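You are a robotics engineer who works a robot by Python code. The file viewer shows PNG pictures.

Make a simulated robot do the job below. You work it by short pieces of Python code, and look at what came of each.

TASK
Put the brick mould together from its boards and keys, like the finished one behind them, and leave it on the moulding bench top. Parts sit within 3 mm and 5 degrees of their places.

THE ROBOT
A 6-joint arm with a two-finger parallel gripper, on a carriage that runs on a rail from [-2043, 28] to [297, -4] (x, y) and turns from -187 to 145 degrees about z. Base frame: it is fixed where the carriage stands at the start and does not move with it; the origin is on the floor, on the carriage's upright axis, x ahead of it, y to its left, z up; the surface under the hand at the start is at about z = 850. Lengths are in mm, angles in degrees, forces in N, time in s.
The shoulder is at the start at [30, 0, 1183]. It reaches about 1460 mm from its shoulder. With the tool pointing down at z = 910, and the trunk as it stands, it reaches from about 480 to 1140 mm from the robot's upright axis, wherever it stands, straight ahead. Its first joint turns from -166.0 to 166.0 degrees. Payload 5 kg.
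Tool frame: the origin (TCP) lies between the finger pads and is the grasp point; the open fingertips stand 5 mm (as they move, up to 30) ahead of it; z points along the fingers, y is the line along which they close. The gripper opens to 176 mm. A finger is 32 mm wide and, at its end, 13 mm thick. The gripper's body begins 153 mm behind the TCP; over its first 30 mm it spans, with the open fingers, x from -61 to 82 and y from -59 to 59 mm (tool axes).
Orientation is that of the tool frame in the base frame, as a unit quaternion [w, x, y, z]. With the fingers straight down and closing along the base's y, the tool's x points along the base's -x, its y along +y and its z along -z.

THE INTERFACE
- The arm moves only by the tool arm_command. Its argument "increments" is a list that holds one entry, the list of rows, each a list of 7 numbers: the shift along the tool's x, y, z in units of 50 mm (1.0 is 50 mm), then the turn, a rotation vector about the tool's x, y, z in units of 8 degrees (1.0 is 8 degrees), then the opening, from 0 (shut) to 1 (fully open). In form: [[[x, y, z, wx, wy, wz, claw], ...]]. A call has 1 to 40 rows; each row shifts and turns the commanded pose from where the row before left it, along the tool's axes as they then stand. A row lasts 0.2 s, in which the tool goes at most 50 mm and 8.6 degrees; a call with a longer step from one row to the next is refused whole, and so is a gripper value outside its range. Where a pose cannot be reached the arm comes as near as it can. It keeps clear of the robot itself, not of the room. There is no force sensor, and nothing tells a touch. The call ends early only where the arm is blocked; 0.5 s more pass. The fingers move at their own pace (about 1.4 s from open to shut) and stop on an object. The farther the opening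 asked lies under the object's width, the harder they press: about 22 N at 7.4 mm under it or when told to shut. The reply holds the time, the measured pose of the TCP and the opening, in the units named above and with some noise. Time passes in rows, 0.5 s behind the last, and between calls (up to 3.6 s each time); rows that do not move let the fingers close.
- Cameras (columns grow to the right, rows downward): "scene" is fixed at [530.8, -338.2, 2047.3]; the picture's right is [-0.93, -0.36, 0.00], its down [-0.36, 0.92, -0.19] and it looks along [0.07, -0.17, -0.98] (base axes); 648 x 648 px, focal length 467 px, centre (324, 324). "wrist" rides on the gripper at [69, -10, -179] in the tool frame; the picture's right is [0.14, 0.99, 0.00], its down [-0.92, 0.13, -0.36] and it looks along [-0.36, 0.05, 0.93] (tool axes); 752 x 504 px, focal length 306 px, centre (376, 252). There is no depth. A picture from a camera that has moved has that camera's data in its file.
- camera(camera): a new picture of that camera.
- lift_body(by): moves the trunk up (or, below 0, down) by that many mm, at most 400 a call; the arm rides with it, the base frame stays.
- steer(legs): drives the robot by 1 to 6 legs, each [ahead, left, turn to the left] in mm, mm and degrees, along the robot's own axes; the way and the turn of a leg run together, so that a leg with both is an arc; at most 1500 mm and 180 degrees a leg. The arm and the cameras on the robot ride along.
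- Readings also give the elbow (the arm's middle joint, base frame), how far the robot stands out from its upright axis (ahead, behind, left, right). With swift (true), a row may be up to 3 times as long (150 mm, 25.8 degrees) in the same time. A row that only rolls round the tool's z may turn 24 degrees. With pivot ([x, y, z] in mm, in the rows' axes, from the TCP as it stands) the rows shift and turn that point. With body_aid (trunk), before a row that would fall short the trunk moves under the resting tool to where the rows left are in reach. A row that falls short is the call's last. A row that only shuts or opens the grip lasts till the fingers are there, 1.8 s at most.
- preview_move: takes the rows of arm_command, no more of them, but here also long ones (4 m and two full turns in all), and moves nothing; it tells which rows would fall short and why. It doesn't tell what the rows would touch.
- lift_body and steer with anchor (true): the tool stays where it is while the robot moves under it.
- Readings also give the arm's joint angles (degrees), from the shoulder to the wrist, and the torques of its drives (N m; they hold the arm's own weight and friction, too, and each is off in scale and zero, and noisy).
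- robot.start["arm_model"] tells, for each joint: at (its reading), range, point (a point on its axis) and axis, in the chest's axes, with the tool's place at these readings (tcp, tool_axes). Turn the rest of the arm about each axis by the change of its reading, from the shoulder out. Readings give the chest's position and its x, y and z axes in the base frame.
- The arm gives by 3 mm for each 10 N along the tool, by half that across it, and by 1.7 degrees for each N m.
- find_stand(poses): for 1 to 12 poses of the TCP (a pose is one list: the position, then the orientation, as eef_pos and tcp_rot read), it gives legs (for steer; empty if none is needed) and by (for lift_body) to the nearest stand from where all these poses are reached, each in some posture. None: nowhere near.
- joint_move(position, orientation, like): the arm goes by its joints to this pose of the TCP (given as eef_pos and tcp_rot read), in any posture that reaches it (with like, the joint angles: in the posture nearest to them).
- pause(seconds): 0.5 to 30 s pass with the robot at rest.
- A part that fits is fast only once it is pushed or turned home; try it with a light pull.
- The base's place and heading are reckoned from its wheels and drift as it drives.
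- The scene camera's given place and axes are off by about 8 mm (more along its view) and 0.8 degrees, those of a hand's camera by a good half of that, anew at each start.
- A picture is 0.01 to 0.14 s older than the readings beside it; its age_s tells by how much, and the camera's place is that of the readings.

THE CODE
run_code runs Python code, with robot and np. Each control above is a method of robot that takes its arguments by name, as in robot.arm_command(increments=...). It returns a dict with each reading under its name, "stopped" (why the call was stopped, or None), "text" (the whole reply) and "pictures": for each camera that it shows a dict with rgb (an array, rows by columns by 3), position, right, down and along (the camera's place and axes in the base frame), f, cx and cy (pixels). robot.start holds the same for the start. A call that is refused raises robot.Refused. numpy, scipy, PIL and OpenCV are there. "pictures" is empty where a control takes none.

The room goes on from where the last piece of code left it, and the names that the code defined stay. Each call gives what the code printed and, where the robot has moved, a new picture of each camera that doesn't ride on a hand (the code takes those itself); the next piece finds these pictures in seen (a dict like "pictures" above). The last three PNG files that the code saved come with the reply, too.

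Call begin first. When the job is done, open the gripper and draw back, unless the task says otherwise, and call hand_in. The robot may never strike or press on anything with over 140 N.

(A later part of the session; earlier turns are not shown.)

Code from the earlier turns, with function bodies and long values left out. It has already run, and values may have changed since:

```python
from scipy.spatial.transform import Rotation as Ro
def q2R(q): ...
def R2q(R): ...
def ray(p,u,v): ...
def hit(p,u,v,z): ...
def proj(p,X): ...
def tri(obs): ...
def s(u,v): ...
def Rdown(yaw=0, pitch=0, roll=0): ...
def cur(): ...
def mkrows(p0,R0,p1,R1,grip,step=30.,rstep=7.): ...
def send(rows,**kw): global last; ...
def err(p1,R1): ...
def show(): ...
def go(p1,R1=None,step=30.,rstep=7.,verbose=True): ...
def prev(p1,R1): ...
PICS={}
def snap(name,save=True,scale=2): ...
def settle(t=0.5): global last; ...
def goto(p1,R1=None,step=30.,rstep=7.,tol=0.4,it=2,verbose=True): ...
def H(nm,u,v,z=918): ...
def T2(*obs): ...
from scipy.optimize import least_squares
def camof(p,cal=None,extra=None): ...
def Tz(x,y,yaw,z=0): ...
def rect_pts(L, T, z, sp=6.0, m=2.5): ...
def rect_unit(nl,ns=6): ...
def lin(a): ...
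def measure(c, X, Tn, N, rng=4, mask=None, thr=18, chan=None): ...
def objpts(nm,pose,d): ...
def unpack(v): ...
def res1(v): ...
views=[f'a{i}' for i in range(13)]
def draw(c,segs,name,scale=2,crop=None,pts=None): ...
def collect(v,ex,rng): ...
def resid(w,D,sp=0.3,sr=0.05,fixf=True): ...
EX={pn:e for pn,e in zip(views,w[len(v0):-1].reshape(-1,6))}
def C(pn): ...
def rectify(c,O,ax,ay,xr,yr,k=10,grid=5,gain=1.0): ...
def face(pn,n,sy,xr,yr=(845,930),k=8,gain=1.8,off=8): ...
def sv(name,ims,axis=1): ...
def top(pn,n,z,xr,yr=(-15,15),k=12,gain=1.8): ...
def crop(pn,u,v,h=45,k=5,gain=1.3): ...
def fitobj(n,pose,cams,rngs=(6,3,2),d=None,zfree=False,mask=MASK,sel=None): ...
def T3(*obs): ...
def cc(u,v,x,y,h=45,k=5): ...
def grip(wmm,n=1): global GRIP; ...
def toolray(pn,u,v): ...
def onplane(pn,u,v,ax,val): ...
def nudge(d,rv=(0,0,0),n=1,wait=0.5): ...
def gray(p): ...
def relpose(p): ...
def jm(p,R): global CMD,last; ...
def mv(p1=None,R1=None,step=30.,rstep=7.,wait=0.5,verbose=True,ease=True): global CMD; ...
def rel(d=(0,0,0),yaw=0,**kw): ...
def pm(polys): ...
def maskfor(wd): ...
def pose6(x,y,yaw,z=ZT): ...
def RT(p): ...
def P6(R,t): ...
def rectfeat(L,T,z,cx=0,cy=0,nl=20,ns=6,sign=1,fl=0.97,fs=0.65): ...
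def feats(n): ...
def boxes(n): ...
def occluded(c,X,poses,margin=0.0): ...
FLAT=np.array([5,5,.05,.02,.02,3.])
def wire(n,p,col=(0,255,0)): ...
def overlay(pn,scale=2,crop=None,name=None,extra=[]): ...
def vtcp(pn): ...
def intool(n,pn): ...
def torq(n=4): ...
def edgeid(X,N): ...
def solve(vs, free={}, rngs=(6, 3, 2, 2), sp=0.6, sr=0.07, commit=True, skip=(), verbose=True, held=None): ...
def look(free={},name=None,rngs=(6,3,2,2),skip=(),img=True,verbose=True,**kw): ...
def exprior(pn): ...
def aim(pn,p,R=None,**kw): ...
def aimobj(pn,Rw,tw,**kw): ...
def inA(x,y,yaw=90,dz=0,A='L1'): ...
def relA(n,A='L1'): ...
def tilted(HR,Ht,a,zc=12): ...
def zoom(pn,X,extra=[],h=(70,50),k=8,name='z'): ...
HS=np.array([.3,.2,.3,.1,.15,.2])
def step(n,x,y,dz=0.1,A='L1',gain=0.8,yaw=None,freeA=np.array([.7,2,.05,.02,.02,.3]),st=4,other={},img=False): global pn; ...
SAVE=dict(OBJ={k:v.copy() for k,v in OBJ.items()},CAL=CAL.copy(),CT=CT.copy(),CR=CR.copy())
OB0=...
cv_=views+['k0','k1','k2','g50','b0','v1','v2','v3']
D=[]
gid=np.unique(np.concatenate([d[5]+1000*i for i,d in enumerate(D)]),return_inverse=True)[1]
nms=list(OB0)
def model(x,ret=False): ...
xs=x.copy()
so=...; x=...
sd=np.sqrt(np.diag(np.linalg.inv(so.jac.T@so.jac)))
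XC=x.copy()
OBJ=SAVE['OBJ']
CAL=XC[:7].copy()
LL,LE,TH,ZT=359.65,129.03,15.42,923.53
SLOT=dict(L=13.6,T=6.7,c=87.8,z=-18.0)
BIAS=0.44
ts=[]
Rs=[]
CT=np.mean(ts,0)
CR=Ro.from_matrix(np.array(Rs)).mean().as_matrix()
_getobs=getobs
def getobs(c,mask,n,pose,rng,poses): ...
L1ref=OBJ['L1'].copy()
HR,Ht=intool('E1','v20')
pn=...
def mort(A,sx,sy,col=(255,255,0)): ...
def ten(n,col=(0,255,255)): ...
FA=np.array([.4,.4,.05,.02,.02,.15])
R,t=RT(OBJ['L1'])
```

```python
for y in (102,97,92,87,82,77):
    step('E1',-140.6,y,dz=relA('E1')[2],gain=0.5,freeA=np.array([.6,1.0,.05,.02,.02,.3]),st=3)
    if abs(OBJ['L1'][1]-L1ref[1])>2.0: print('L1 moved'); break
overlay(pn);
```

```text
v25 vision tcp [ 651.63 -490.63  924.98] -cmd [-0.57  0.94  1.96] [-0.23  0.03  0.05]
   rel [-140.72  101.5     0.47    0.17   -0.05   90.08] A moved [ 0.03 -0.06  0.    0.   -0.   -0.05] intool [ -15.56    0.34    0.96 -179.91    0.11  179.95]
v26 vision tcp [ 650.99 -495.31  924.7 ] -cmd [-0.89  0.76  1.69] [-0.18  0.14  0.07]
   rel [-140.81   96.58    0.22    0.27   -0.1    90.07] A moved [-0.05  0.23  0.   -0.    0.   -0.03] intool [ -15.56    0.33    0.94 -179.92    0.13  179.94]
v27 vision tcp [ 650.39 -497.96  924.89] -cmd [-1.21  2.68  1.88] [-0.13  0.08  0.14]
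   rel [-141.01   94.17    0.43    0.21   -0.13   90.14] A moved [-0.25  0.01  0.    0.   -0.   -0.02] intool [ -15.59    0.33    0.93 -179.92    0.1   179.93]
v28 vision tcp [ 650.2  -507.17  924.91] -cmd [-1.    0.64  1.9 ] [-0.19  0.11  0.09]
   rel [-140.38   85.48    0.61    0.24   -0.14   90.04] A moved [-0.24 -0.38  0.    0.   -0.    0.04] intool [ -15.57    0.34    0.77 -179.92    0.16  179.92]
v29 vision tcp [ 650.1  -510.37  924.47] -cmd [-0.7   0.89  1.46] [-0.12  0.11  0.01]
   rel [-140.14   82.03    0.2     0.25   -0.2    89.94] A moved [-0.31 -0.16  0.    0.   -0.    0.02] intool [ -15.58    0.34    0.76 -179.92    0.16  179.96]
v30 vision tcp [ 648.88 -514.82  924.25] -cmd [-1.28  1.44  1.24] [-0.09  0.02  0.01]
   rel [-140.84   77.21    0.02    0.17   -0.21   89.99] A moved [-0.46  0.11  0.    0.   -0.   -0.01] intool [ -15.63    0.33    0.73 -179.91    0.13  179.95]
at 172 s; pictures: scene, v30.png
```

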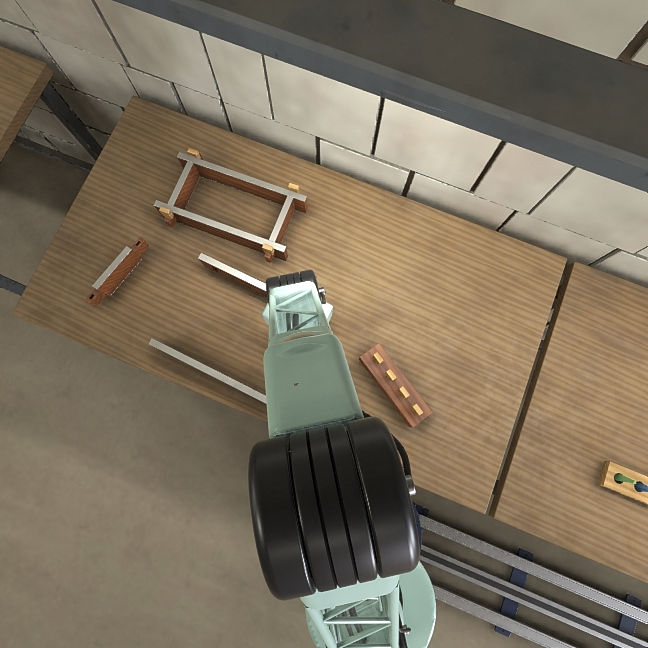

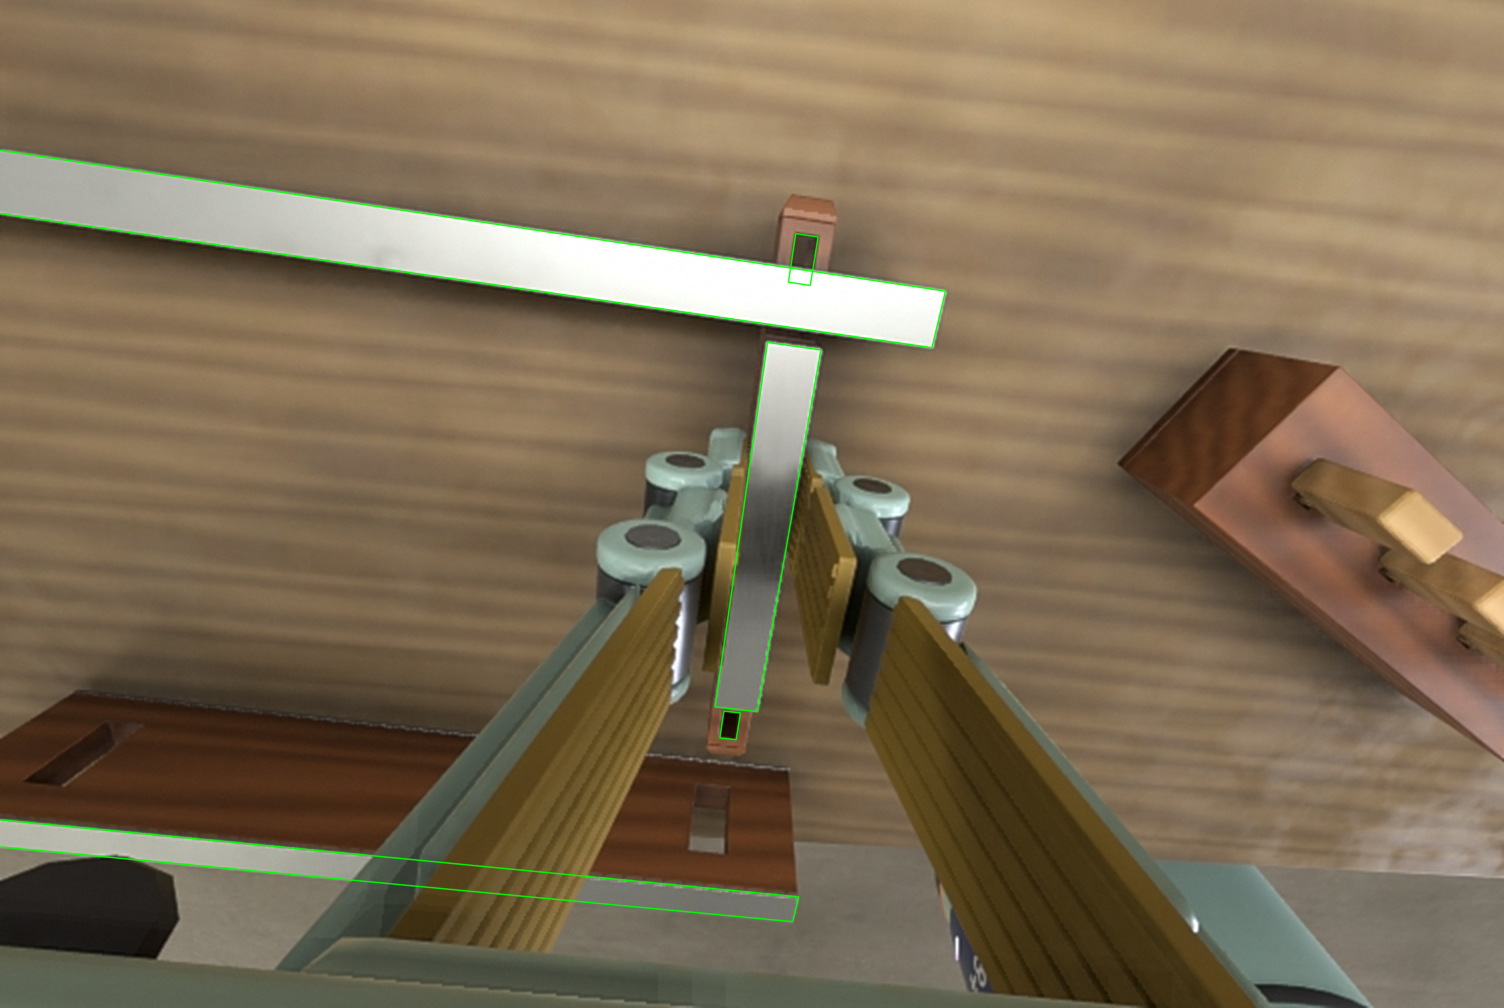

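```python
for y in (74,72.3):
    step('E1',-140.6,y,dz=relA('E1')[2],gain=0.5,freeA=np.array([.6,1.0,.05,.02,.02,.3]),st=2)
R,t=RT(OBJ['L1']); zoom(pn,R@[-140.6,0,0]+t,mort('L1',-1,1)+ten('E1'),h=(90,45)); show()
```

```text
v31 vision tcp [ 648.98 -518.13  923.87] -cmd [-1.03  1.35  0.86] [-0.17  0.13  0.06]
   rel [-140.59   73.56   -0.12    0.27   -0.1    90.02] A moved [-0.28  0.56 -0.    0.   -0.    0.02] intool [ -15.63    0.35    0.48 -179.91    0.1   179.93]
v32 vision tcp [ 648.68 -520.29  925.09] -cmd [-1.22  0.44  2.08] [-0.3   0.07  0.09]
   rel [-140.52   73.05    0.99    0.21    0.05   90.03] A moved [-0.58 -0.86  0.    0.   -0.    0.04] intool [ -15.8     0.35    0.54 -179.91    0.08  179.93]
t 174.6 pos [ 649.5 -519.7  924.5] q [0.0, -0.677, 0.736, 0.0] w 16.1 J [56.6, 27.4, 0.0, 121.9, 0.0, 30.6, -142.0] T [2.25, -49.81, 0.22, -15.59, -0.79, -0.13, -0.01]
at 175 s; pictures: scene, z.png
```

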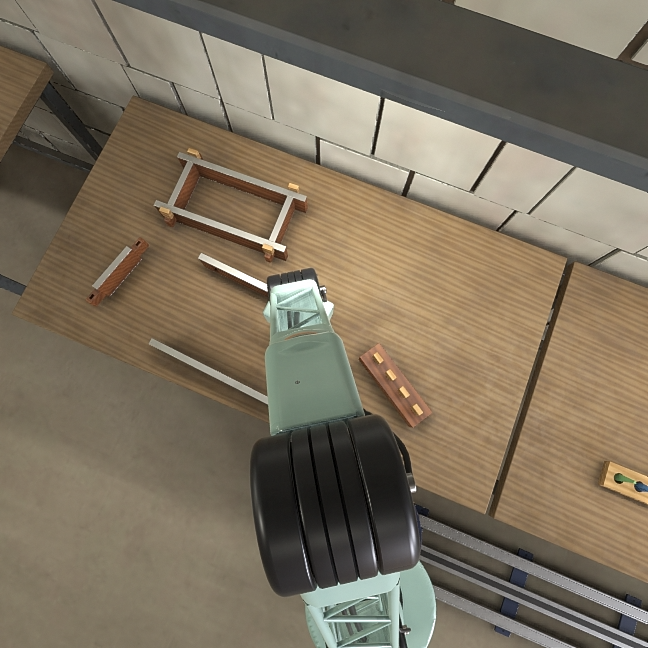

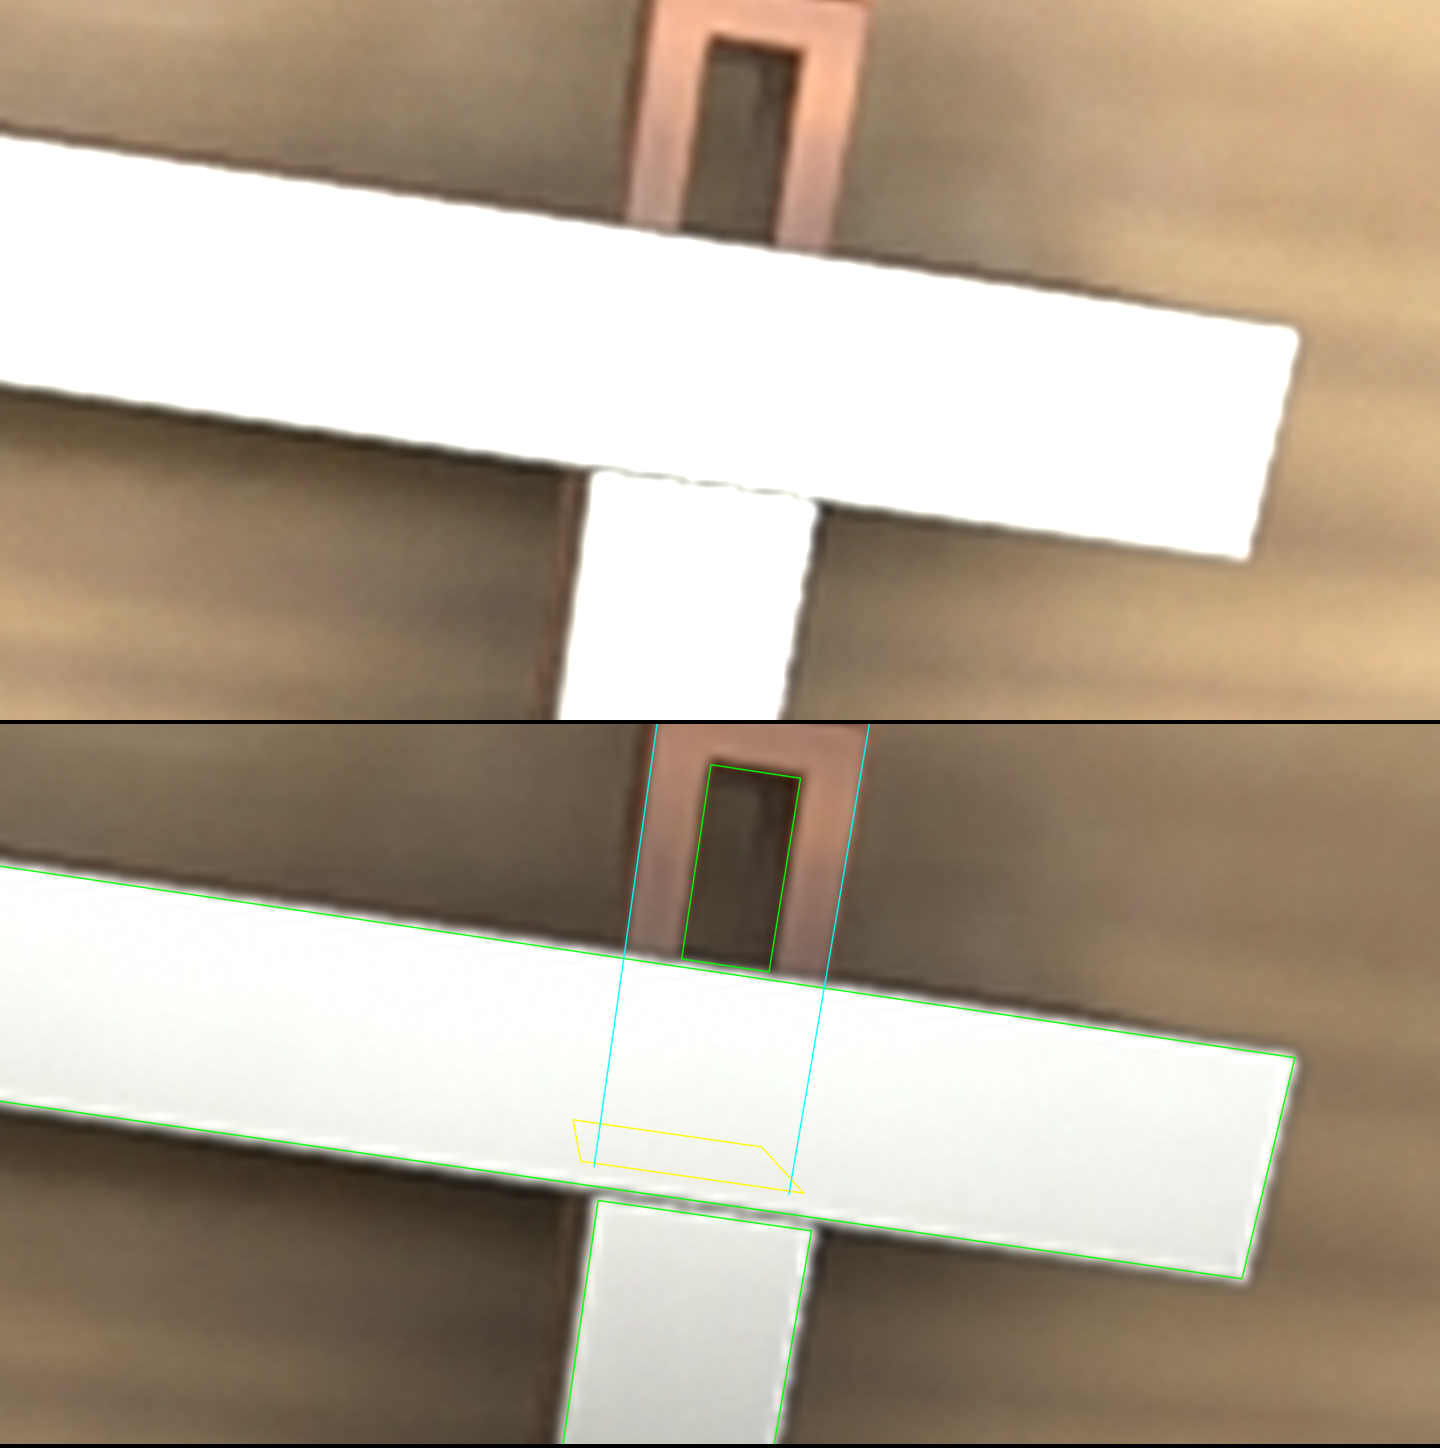

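```python
grip(21); grip(44)
look({'L1':FLAT,'E1':FLAT},img=False); print(relA('E1'))
rel((0,0,90),step=15); look({'L1':FLAT,'E1':FLAT},img=False); print(relA('E1'))
mv([900,-500,1020],Rdown(80)); p1=look({'L1':FLAT,'E1':FLAT},img=False)
R,t=RT(OBJ['E2']); g=t-15*R[:,0]; print(g)
mv([g[0],g[1],990],Rdown(OBJ['E2'][5])); pn=look(img=False)
aim(pn,[g[0],g[1],955],step=15); pn=look(img=False)
aim(pn,[g[0],g[1],918],step=10); pn=look(); print(P6(*intool('E2',pn)))
```

```text
pts/med px {'L1': (89, 0.06), 'L2': (53, 0.4), 'E1': (87, 0.26)}
   L1 [ 783.78 -588.09  923.53    0.     -0.     -4.78] d [ 0.13  0.82 -0.   -0.   -0.   -0.04] sd [0.29 0.34 0.05 0.02 0.02 0.05]
   E1 [ 649.45 -503.53  923.54    0.      0.     85.2 ] d [-0.19  0.98 -0.98 -0.2  -0.05 -0.09] sd [0.22 0.3  0.05 0.02 0.02 0.06]
v33 vision tcp [ 648.72 -519.79  922.44] -cmd [-1.18  0.94 -0.57] [-0.13  0.02  0.04]
[-140.91   73.09    0.02    0.01    0.     89.98]
mv [ 649.9  -520.73 1013.01] read-cmd [-0.2   1.03  0.59] [-0.18 -0.05  0.08] w 43.5
pts/med px {'L1': (122, 0.08), 'L2': (82, 0.24), 'E1': (81, 0.15)}
   L1 [ 783.72 -588.03  923.53   -0.      0.     -4.78] d [-0.06  0.06 -0.   -0.    0.01  0.  ] sd [0.3  0.25 0.05 0.02 0.02 0.04]
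   E1 [ 649.41 -503.27  923.52    0.      0.     85.23] d [-0.04  0.26 -0.02 -0.    0.    0.02] sd [0.23 0.26 0.05 0.02 0.02 0.05]
v34 vision tcp [ 648.96 -519.29 1012.85] -cmd [-0.94  1.44 -0.16] [-0.2   0.02  0.03]
[-140.91   73.29   -0.01   -0.      0.     90.  ]
mv [ 900. -500. 1020.] read-cmd [-1.  -1.4  3.1] [-0.09 -0.07 -0.14] w 43.5
pts/med px {'L1': (132, 0.08), 'L2': (70, 0.11), 'E1': (91, 0.09), 'E2': (96, 0.06)}
   L1 [ 783.99 -588.27  923.53    0.      0.     -4.68] d [ 0.26 -0.23  0.    0.   -0.    0.1 ] sd [0.23 0.16 0.05 0.02 0.02 0.03]
   E1 [ 649.54 -503.8   923.53   -0.      0.     85.36] d [ 0.13 -0.53  0.01 -0.   -0.    0.13] sd [0.23 0.2  0.05 0.02 0.02 0.07]
v35 vision tcp [ 899.13 -500.04 1022.7 ] -cmd [-0.87 -0.04  2.7 ] [-0.17  0.12 -0.05]
[1150.07 -508.25  923.53]
mv [1150.07 -508.25  990.  ] read-cmd [-0.27  1.05  3.8 ] [-0.25 -0.05  0.06] w 43.5
pts/med px {'L1': (31, 0.13), 'L2': (50, 0.21), 'E2': (88, 0.12)}
v36 vision tcp [1150.13 -505.95  993.43] -cmd [0.06 2.3  3.43] [-0.16 -0.06  0.04]
mv [1150.01 -510.54  951.57] read-cmd [-0.81  0.34  0.53] [-0.18 -0.14  0.06] w 43.5
pts/med px {'L1': (17, 0.07), 'L2': (31, 0.37), 'E2': (89, 0.17)}
v37 vision tcp [1149.67 -509.39  952.82] -cmd [-0.34  1.16  1.25] [-0.15 -0.12  0.03]
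mv [1150.41 -509.41  916.75] read-cmd [-0.71 -0.59  1.25] [-0.18 -0.14  0.06] w 43.5
pts/med px {'L2': (20, 0.36), 'E2': (89, 0.18)}
v38 vision tcp [1149.72 -508.38  916.9 ] -cmd [-0.69  1.03  0.15] [-0.07 -0.18  0.03]
[ -15.21   -0.33   -6.64 -179.8     0.02 -179.97]
at 188 s; pictures: scene, v38.png
```

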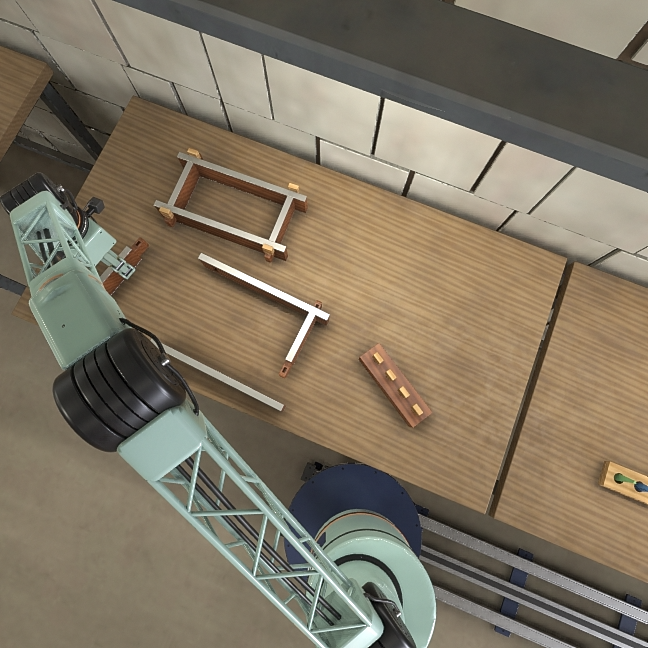

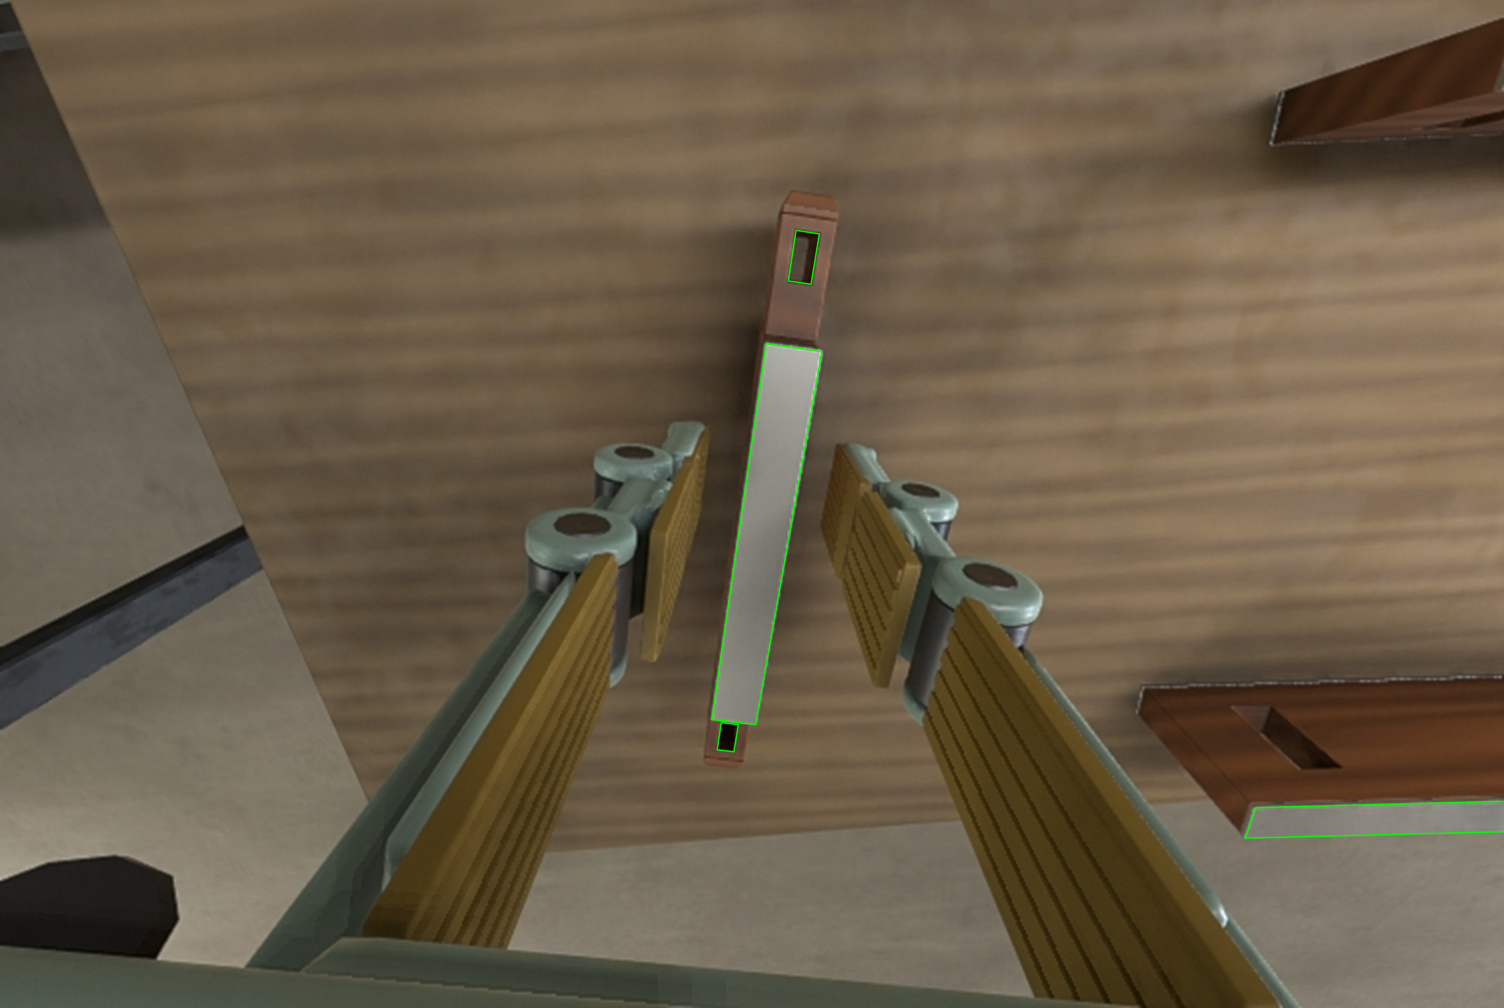

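```python
grip(24); grip(0); settle(2.0); show()
pn=look({'E2':np.array([1.5,1.5,.1,.3,.1,.5])},img=False); HR,Ht=intool('E2',pn); print(P6(HR,Ht))
HS2=np.array([1,.3,3,.2,.7,.3])
rel((0,0,10),step=3); pn=look(held=('E2',HR,Ht,HS2),img=False); print(P6(*intool('E2',pn)))
rel((0,0,85),step=12); pn=look(held=('E2',HR,Ht,HS2)); print(P6(*intool('E2',pn)))
```

```text
t 192.5 pos [1149.7 -510.   918. ] q [-0.001, -0.609, 0.793, -0.002] w 15.8 J [30.9, 52.9, 0.0, 66.0, 0.0, 60.9, -106.0] T [-0.75, -81.67, -0.97, -22.55, -0.13, 0.43, -0.19]
pts/med px {'L2': (20, 0.14), 'E2': (67, 0.19)}
   E2 [1153.27 -493.87  923.57   -0.08   -0.01   75.05] d [-0.69 -0.11  0.04 -0.08 -0.01  0.06] sd [0.34 0.41 0.1  0.23 0.09 0.07]
v39 vision tcp [1149.71 -508.64  916.82] -cmd [-0.7   0.76  0.07] [-0.07 -0.12  0.08]
[ -15.18    0.35   -6.76 -179.95    0.04 -179.98]
mv [1150.41 -509.41  926.75] read-cmd [-1.31  0.11  0.75] [-0.18 -0.14  0.06] w 15.8
pts/med px {'L1': (7, 0.11), 'L2': (24, 0.3), 'E2': (67, 0.2)}
   E2 [1153.05 -494.06  933.94   -0.04    0.15   74.99] d [-0.22 -0.18 10.38  0.05  0.16 -0.07] sd [0.25 0.23 0.4  0.19 0.19 0.06]
v40 vision tcp [1149.48 -508.85  927.09] -cmd [-0.93  0.56  0.35] [-0.16 -0.08  0.01]
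[ -15.19    0.37   -6.89 -179.92   -0.02 -179.99]
mv [1150.41 -509.41 1011.75] read-cmd [-1.31  1.21  1.65] [-0.18 -0.14  0.06] w 15.8
pts/med px {'L1': (39, 0.12), 'L2': (64, 0.12), 'E2': (63, 0.17)}
   E2 [1153.38 -492.57 1020.19   -0.13    0.13   75.05] d [ 0.33  1.48 86.25 -0.09 -0.02  0.06] sd [0.24 0.21 0.38 0.18 0.19 0.04]
v41 vision tcp [1149.86 -507.3  1013.27] -cmd [-0.55  2.11  1.52] [-0.17 -0.15  0.07]
[ -15.12    0.38   -6.96 -179.94   -0.01 -179.99]
at 197 s; pictures: scene, v41.png
```

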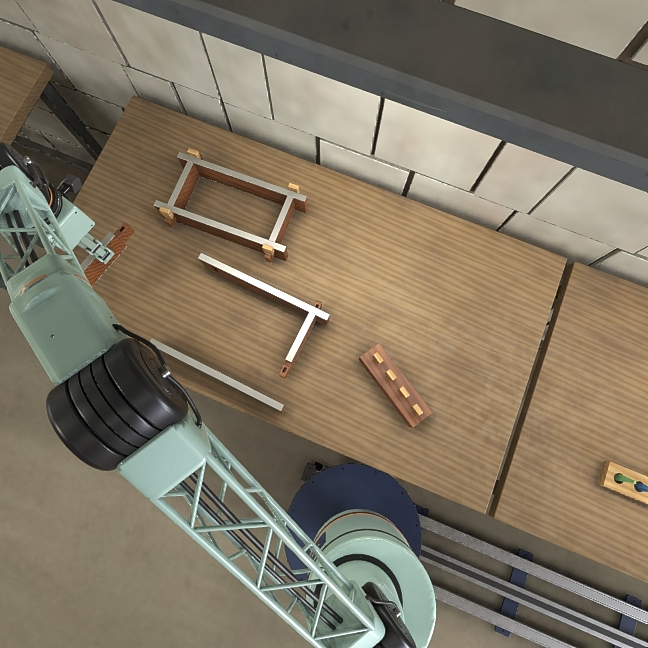

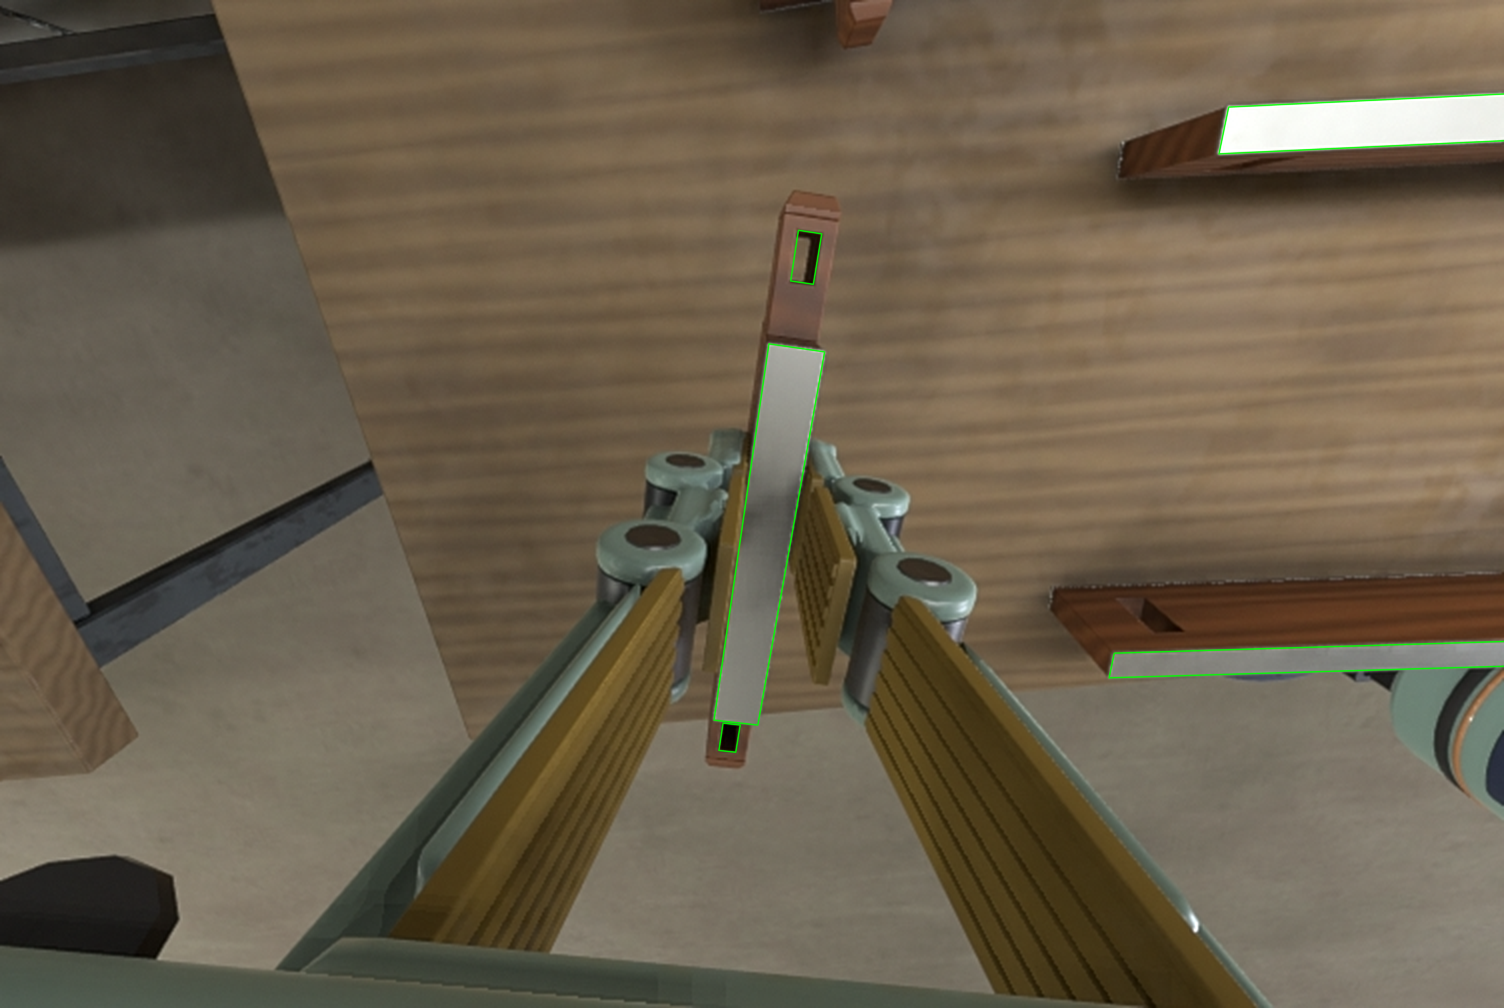

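```python
def place(n,x,y,dz,yaw=None,A='L1',gy=1.0,**kw):
    Rw,tw=inA(x,y,90 if yaw is None else yaw,dz,A)
    dy=0 if yaw is None else gy*((OBJ[A][5]+yaw-OBJ[n][5]+180)%360-180)
    tp,tR=vtcp(pn); Q=Tz(0,0,dy)[0]
    rel(tw-(tp+Q@(OBJ[n][:3]-tp)),dy,**kw)
place('E2',140.6,121,96,90,step=15,rstep=2)
pn=look({'L1':FLAT,'E1':FLAT},held=('E2',HR,Ht,HS2),img=False); print(relA('E2'),relA('L2'),relA('E1'))
place('E2',140.6,121,62,90,gy=.5,step=10); pn=look(held=('E2',HR,Ht,HS2),img=False); print(relA('E2'))
place('E2',140.6,121,25,step=8); pn=look(held=('E2',HR,Ht,HS2),img=False); print(relA('E2'))
place('E2',140.6,120,3,step=6); pn=look(held=('E2',HR,Ht,HS2)); print(relA('E2'),P6(*intool('E2',pn)))
```

```text
mv [ 933.7  -496.35 1011.08] read-cmd [-0.5  -1.25  3.32] [ 0.08 -0.08  0.11] w 15.8
pts/med px {'L1': (113, 0.08), 'L2': (53, 0.1), 'E1': (90, 0.11), 'E2': (64, 0.2)}
   L1 [ 784.57 -588.6   923.53    0.      0.     -4.66] d [ 0.58 -0.34 -0.   -0.   -0.    0.01] sd [0.42 0.33 0.05 0.02 0.02 0.05]
   E1 [ 649.69 -504.04  923.53   -0.      0.     85.42] d [ 0.14 -0.25  0.    0.   -0.    0.06] sd [0.33 0.27 0.05 0.02 0.02 0.09]
   E2 [ 934.05 -481.97 1021.44   -0.03    0.02   85.45] d [-219.32   10.6     1.25    0.09   -0.11   10.4 ] sd [0.4  0.37 0.44 0.18 0.19 0.05]
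v42 vision tcp [ 933.24 -497.09 1014.52] -cmd [-0.46 -0.74  3.44] [-0.06 -0.04  0.14]
[140.32 118.43  97.91  -0.03   0.02  90.12] [  0.27 243.25   0.    -0.     0.01  -0.13] [-141.31   73.32   -0.     -0.      0.     90.09]
mv [ 934.17 -493.82  975.17] read-cmd [-1.07  0.22  0.83] [ 0.08 -0.08  0.17] w 15.8
pts/med px {'L1': (101, 0.06), 'L2': (51, 0.12), 'E1': (52, 0.18), 'E2': (64, 0.21)}
   E2 [ 934.12 -478.38  983.57   -0.01    0.     85.45] d [  0.06   3.59 -37.87   0.02  -0.02  -0.01] sd [0.12 0.12 0.3  0.18 0.18 0.03]
v43 vision tcp [ 933.3  -493.5   976.67] -cmd [-0.87  0.31  1.5 ] [-0.05 -0.03  0.2 ]
[140.09 122.02  60.04  -0.01   0.    90.11]
mv [ 934.6  -494.87  940.13] read-cmd [ 0.3  -0.43  4.17] [ 0.08 -0.08  0.17] w 15.8
pts/med px {'L1': (87, 0.09), 'L2': (60, 0.19), 'E1': (28, 0.18), 'E2': (65, 0.21)}
   E2 [ 935.73 -479.82  950.24   -0.01    0.04   85.46] d [  1.61  -1.45 -33.33   0.     0.03   0.01] sd [0.11 0.11 0.29 0.18 0.19 0.03]
v44 vision tcp [ 934.92 -494.95  943.38] -cmd [ 0.31 -0.08  3.25] [-0.08 -0.02  0.21]
[141.81 120.71  26.71  -0.01   0.04  90.12]
mv [ 933.34 -495.48  916.42] read-cmd [-2.34 -0.12  2.38] [ 0.08 -0.08  0.17] w 15.8
pts/med px {'L1': (78, 0.11), 'L2': (64, 0.27), 'E1': (18, 0.14), 'E2': (68, 0.22)}
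   E2 [ 932.7  -480.47  925.51   -0.06    0.02   85.45] d [ -3.02  -0.64 -24.73  -0.05  -0.01  -0.  ] sd [0.1  0.11 0.29 0.17 0.19 0.03]
v45 vision tcp [ 931.87 -495.64  918.73] -cmd [-1.47 -0.16  2.31] [-0.08 -0.03  0.21]
[138.85 119.82   1.98  -0.06   0.02  90.12] [-15.18   0.38  -6.8  179.97   0.05 179.96]
at 206 s; pictures: scene, v45.png
```

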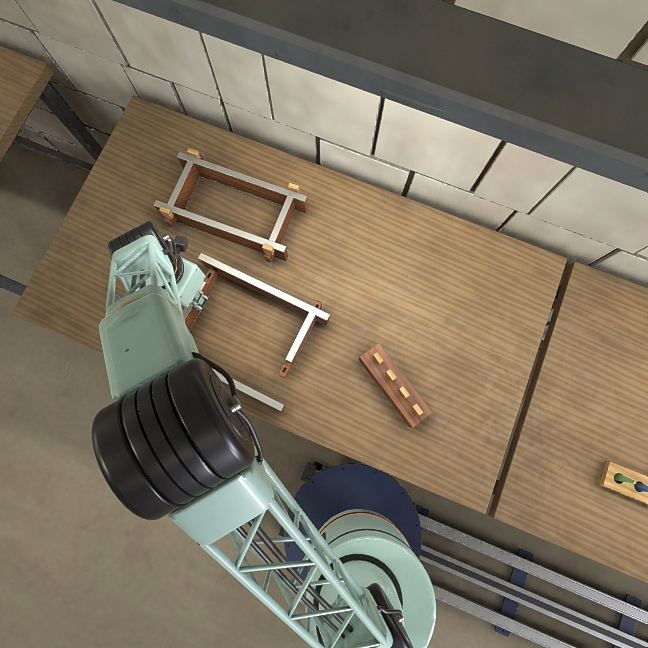

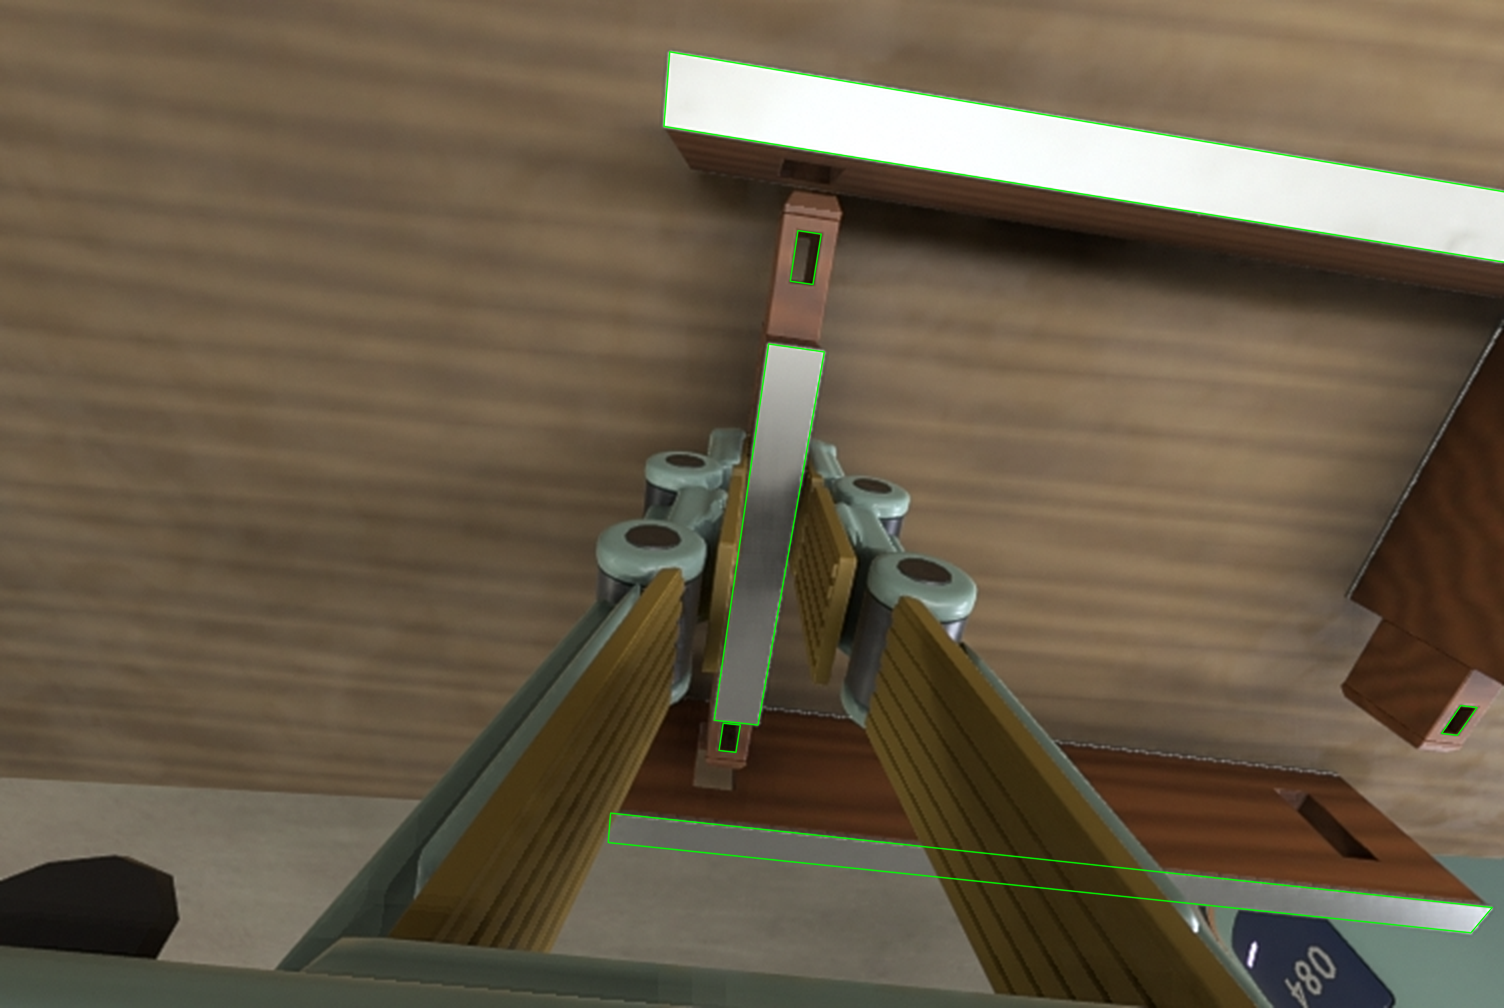

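```python
L1ref=OBJ['L1'].copy()
step('E2',140.6,118,dz=0.0,gain=0.7,freeA=FA)
step('E2',140.6,114,dz=0.0,gain=0.6,freeA=FA)
R,t=RT(OBJ['L1']); zoom(pn,R@[140.6,15,-17]+t,mort('L1',1,1)+ten('E2'),h=(90,40))
```

```text
v46 vision tcp [ 933.37 -497.3   917.27] -cmd [-1.04  0.1   2.24] [-0.04 -0.05  0.18]
   rel [140.68 118.41   0.49  -0.02   0.01  90.12] A moved [-0.18 -0.01 -0.    0.    0.   -0.03] intool [ -15.21    0.3    -6.75 -179.96    0.03  179.96]
v47 vision tcp [ 933.72 -501.82  917.26] -cmd [-0.29 -0.03  2.52] [-0.06 -0.07  0.21]
   rel [141.53 113.84   0.47  -0.03   0.03  90.13] A moved [-0.3   0.09 -0.    0.    0.   -0.02] intool [ -15.21    0.29   -6.75 -179.96    0.02  179.97]
at 209 s; pictures: scene, z.png
```

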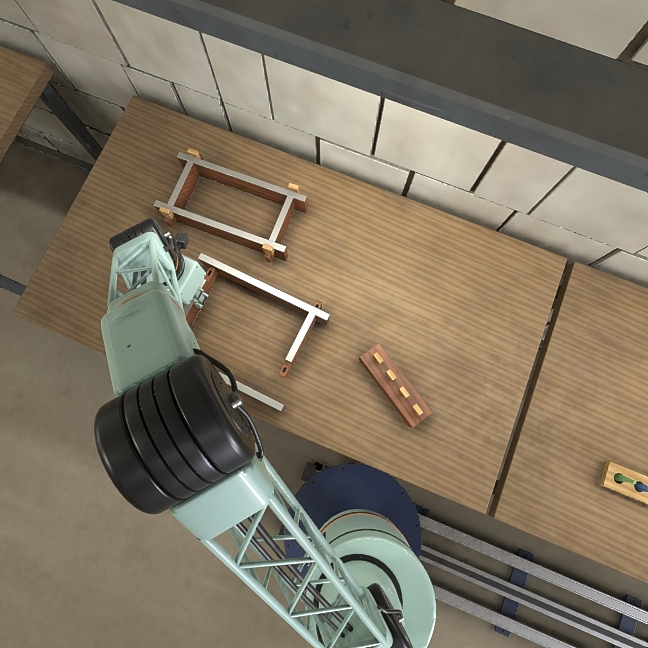

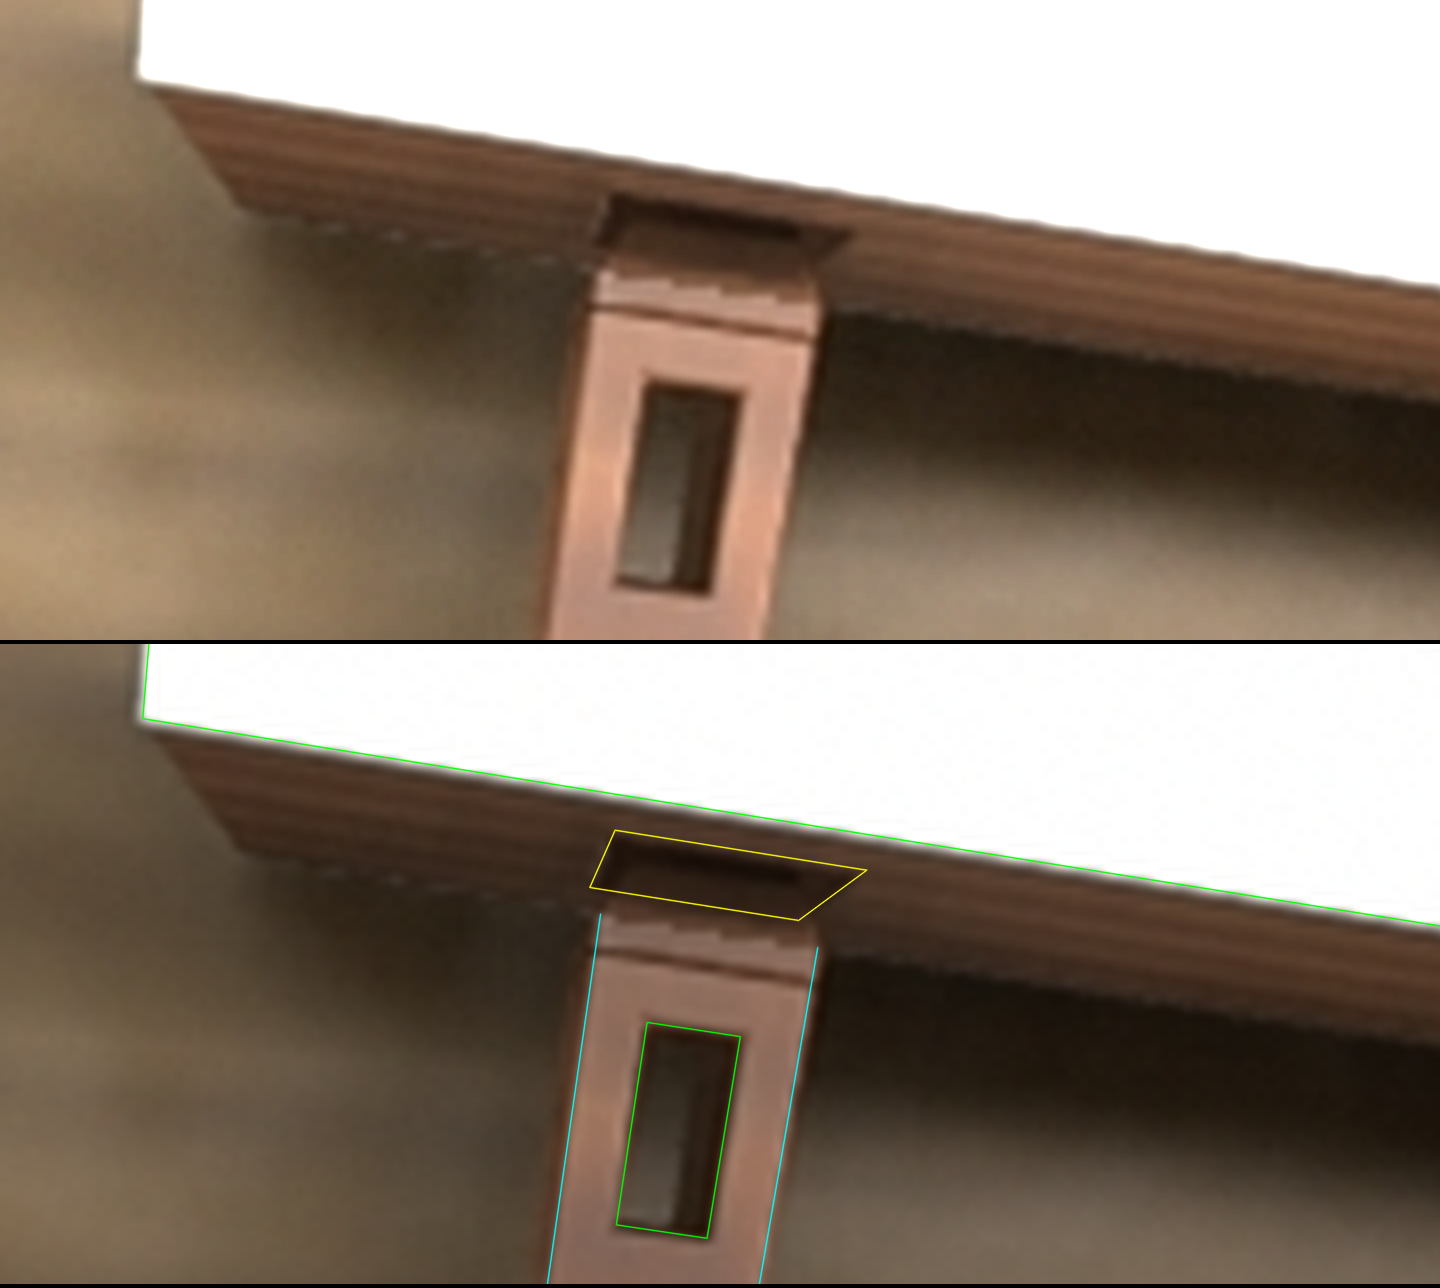

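```python
for y in (111,108,104,99,94,89,84,79,75):
    step('E2',140.7,y,dz=0.3,gain=0.45,freeA=np.array([.6,1.0,.05,.02,.02,.3]),st=3)
    if abs(OBJ['L1'][1]-L1ref[1])>1.8 or abs(OBJ['L1'][5]-L1ref[5])>0.5: print('L1 moved'); break
overlay(pn);
```

```text
v48 vision tcp [ 933.17 -504.91  917.43] -cmd [-0.23 -0.32  2.77] [-0.02 -0.12  0.13]
   rel [141.28 111.16   0.73  -0.08  -0.03  90.14] A moved [-0.49 -0.2  -0.    0.    0.   -0.1 ] intool [ -15.17    0.28   -6.83 -179.96    0.04  179.96]
v49 vision tcp [ 932.79 -508.33  917.5 ] -cmd [-0.09 -0.62  3.03] [-0.06 -0.03  0.02]
   rel [140.8  108.25   0.71  -0.     0.    90.09] A moved [-0.3  -0.43 -0.    0.    0.   -0.21] intool [ -15.23    0.3    -6.75 -179.97    0.06 -179.99]
v50 vision tcp [ 931.84 -511.45  917.48] -cmd [-0.63  0.49  3.2 ] [-0.1  -0.14  0.13]
   rel [140.17 105.2    0.7   -0.12  -0.    90.21] A moved [-0.41 -0.48 -0.    0.    0.   -0.23] intool [ -15.24    0.26   -6.76 -179.96    0.1  -179.98]
v51 vision tcp [ 931.54 -519.14  917.68] -cmd [-0.64 -0.99  3.58] [-0.02 -0.17  0.08]
   rel [140.06  97.86   0.87  -0.13  -0.07  90.21] A moved [ 0.01 -0.82  0.   -0.    0.   -0.23] intool [ -15.29    0.3    -6.72 -179.96    0.07  179.98]
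v52 vision tcp [ 930.66 -523.04  917.43] -cmd [-1.48 -1.02  3.58] [-0.01 -0.16  0.07]
   rel [139.81  93.66   0.63  -0.14  -0.1   90.21] A moved [-0.27 -0.53 -0.    0.    0.   -0.24] intool [ -15.3     0.29   -6.72 -179.97    0.09  179.97]
v53 vision tcp [ 930.9  -527.86  916.88] -cmd [-1.24 -1.16  3.18] [ 0.01 -0.01  0.13]
   rel [140.64  88.27   0.31   0.01  -0.07  90.24] A moved [-0.29 -0.2  -0.   -0.    0.   -0.18] intool [ -15.18    0.27   -6.95 -179.97    0.06  179.94]
v54 vision tcp [ 930.79 -531.73  916.95] -cmd [-1.01 -0.78  3.26] [-0.01 -0.11  0.17]
   rel [140.53  84.52   0.55  -0.09  -0.03  90.22] A moved [ 0.05 -0.42  0.    0.    0.   -0.17] intool [ -15.12    0.22   -7.12 -179.97    0.03  179.99]
v55 vision tcp [ 929.83 -536.08  916.73] -cmd [-1.59  0.38  3.16] [ 0.02 -0.07  0.18]
   rel [140.24  80.04   0.41  -0.03  -0.03  90.26] A moved [-0.32 -0.24 -0.   -0.    0.01 -0.19] intool [ -15.14    0.28   -7.18 -179.96   -0.    179.97]
v56 vision tcp [ 929.95 -542.52  916.53] -cmd [-1.24 -1.02  3.  ] [ 0.19 -0.01  0.06]
   rel [140.82  73.83   0.16   0.04  -0.16  90.1 ] A moved [-0.26 -0.27 -0.   -0.    0.01 -0.21] intool [ -15.28    0.31   -7.09 -179.96   -0.03 -179.96]
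at 220 s; pictures: scene, v56.png
```

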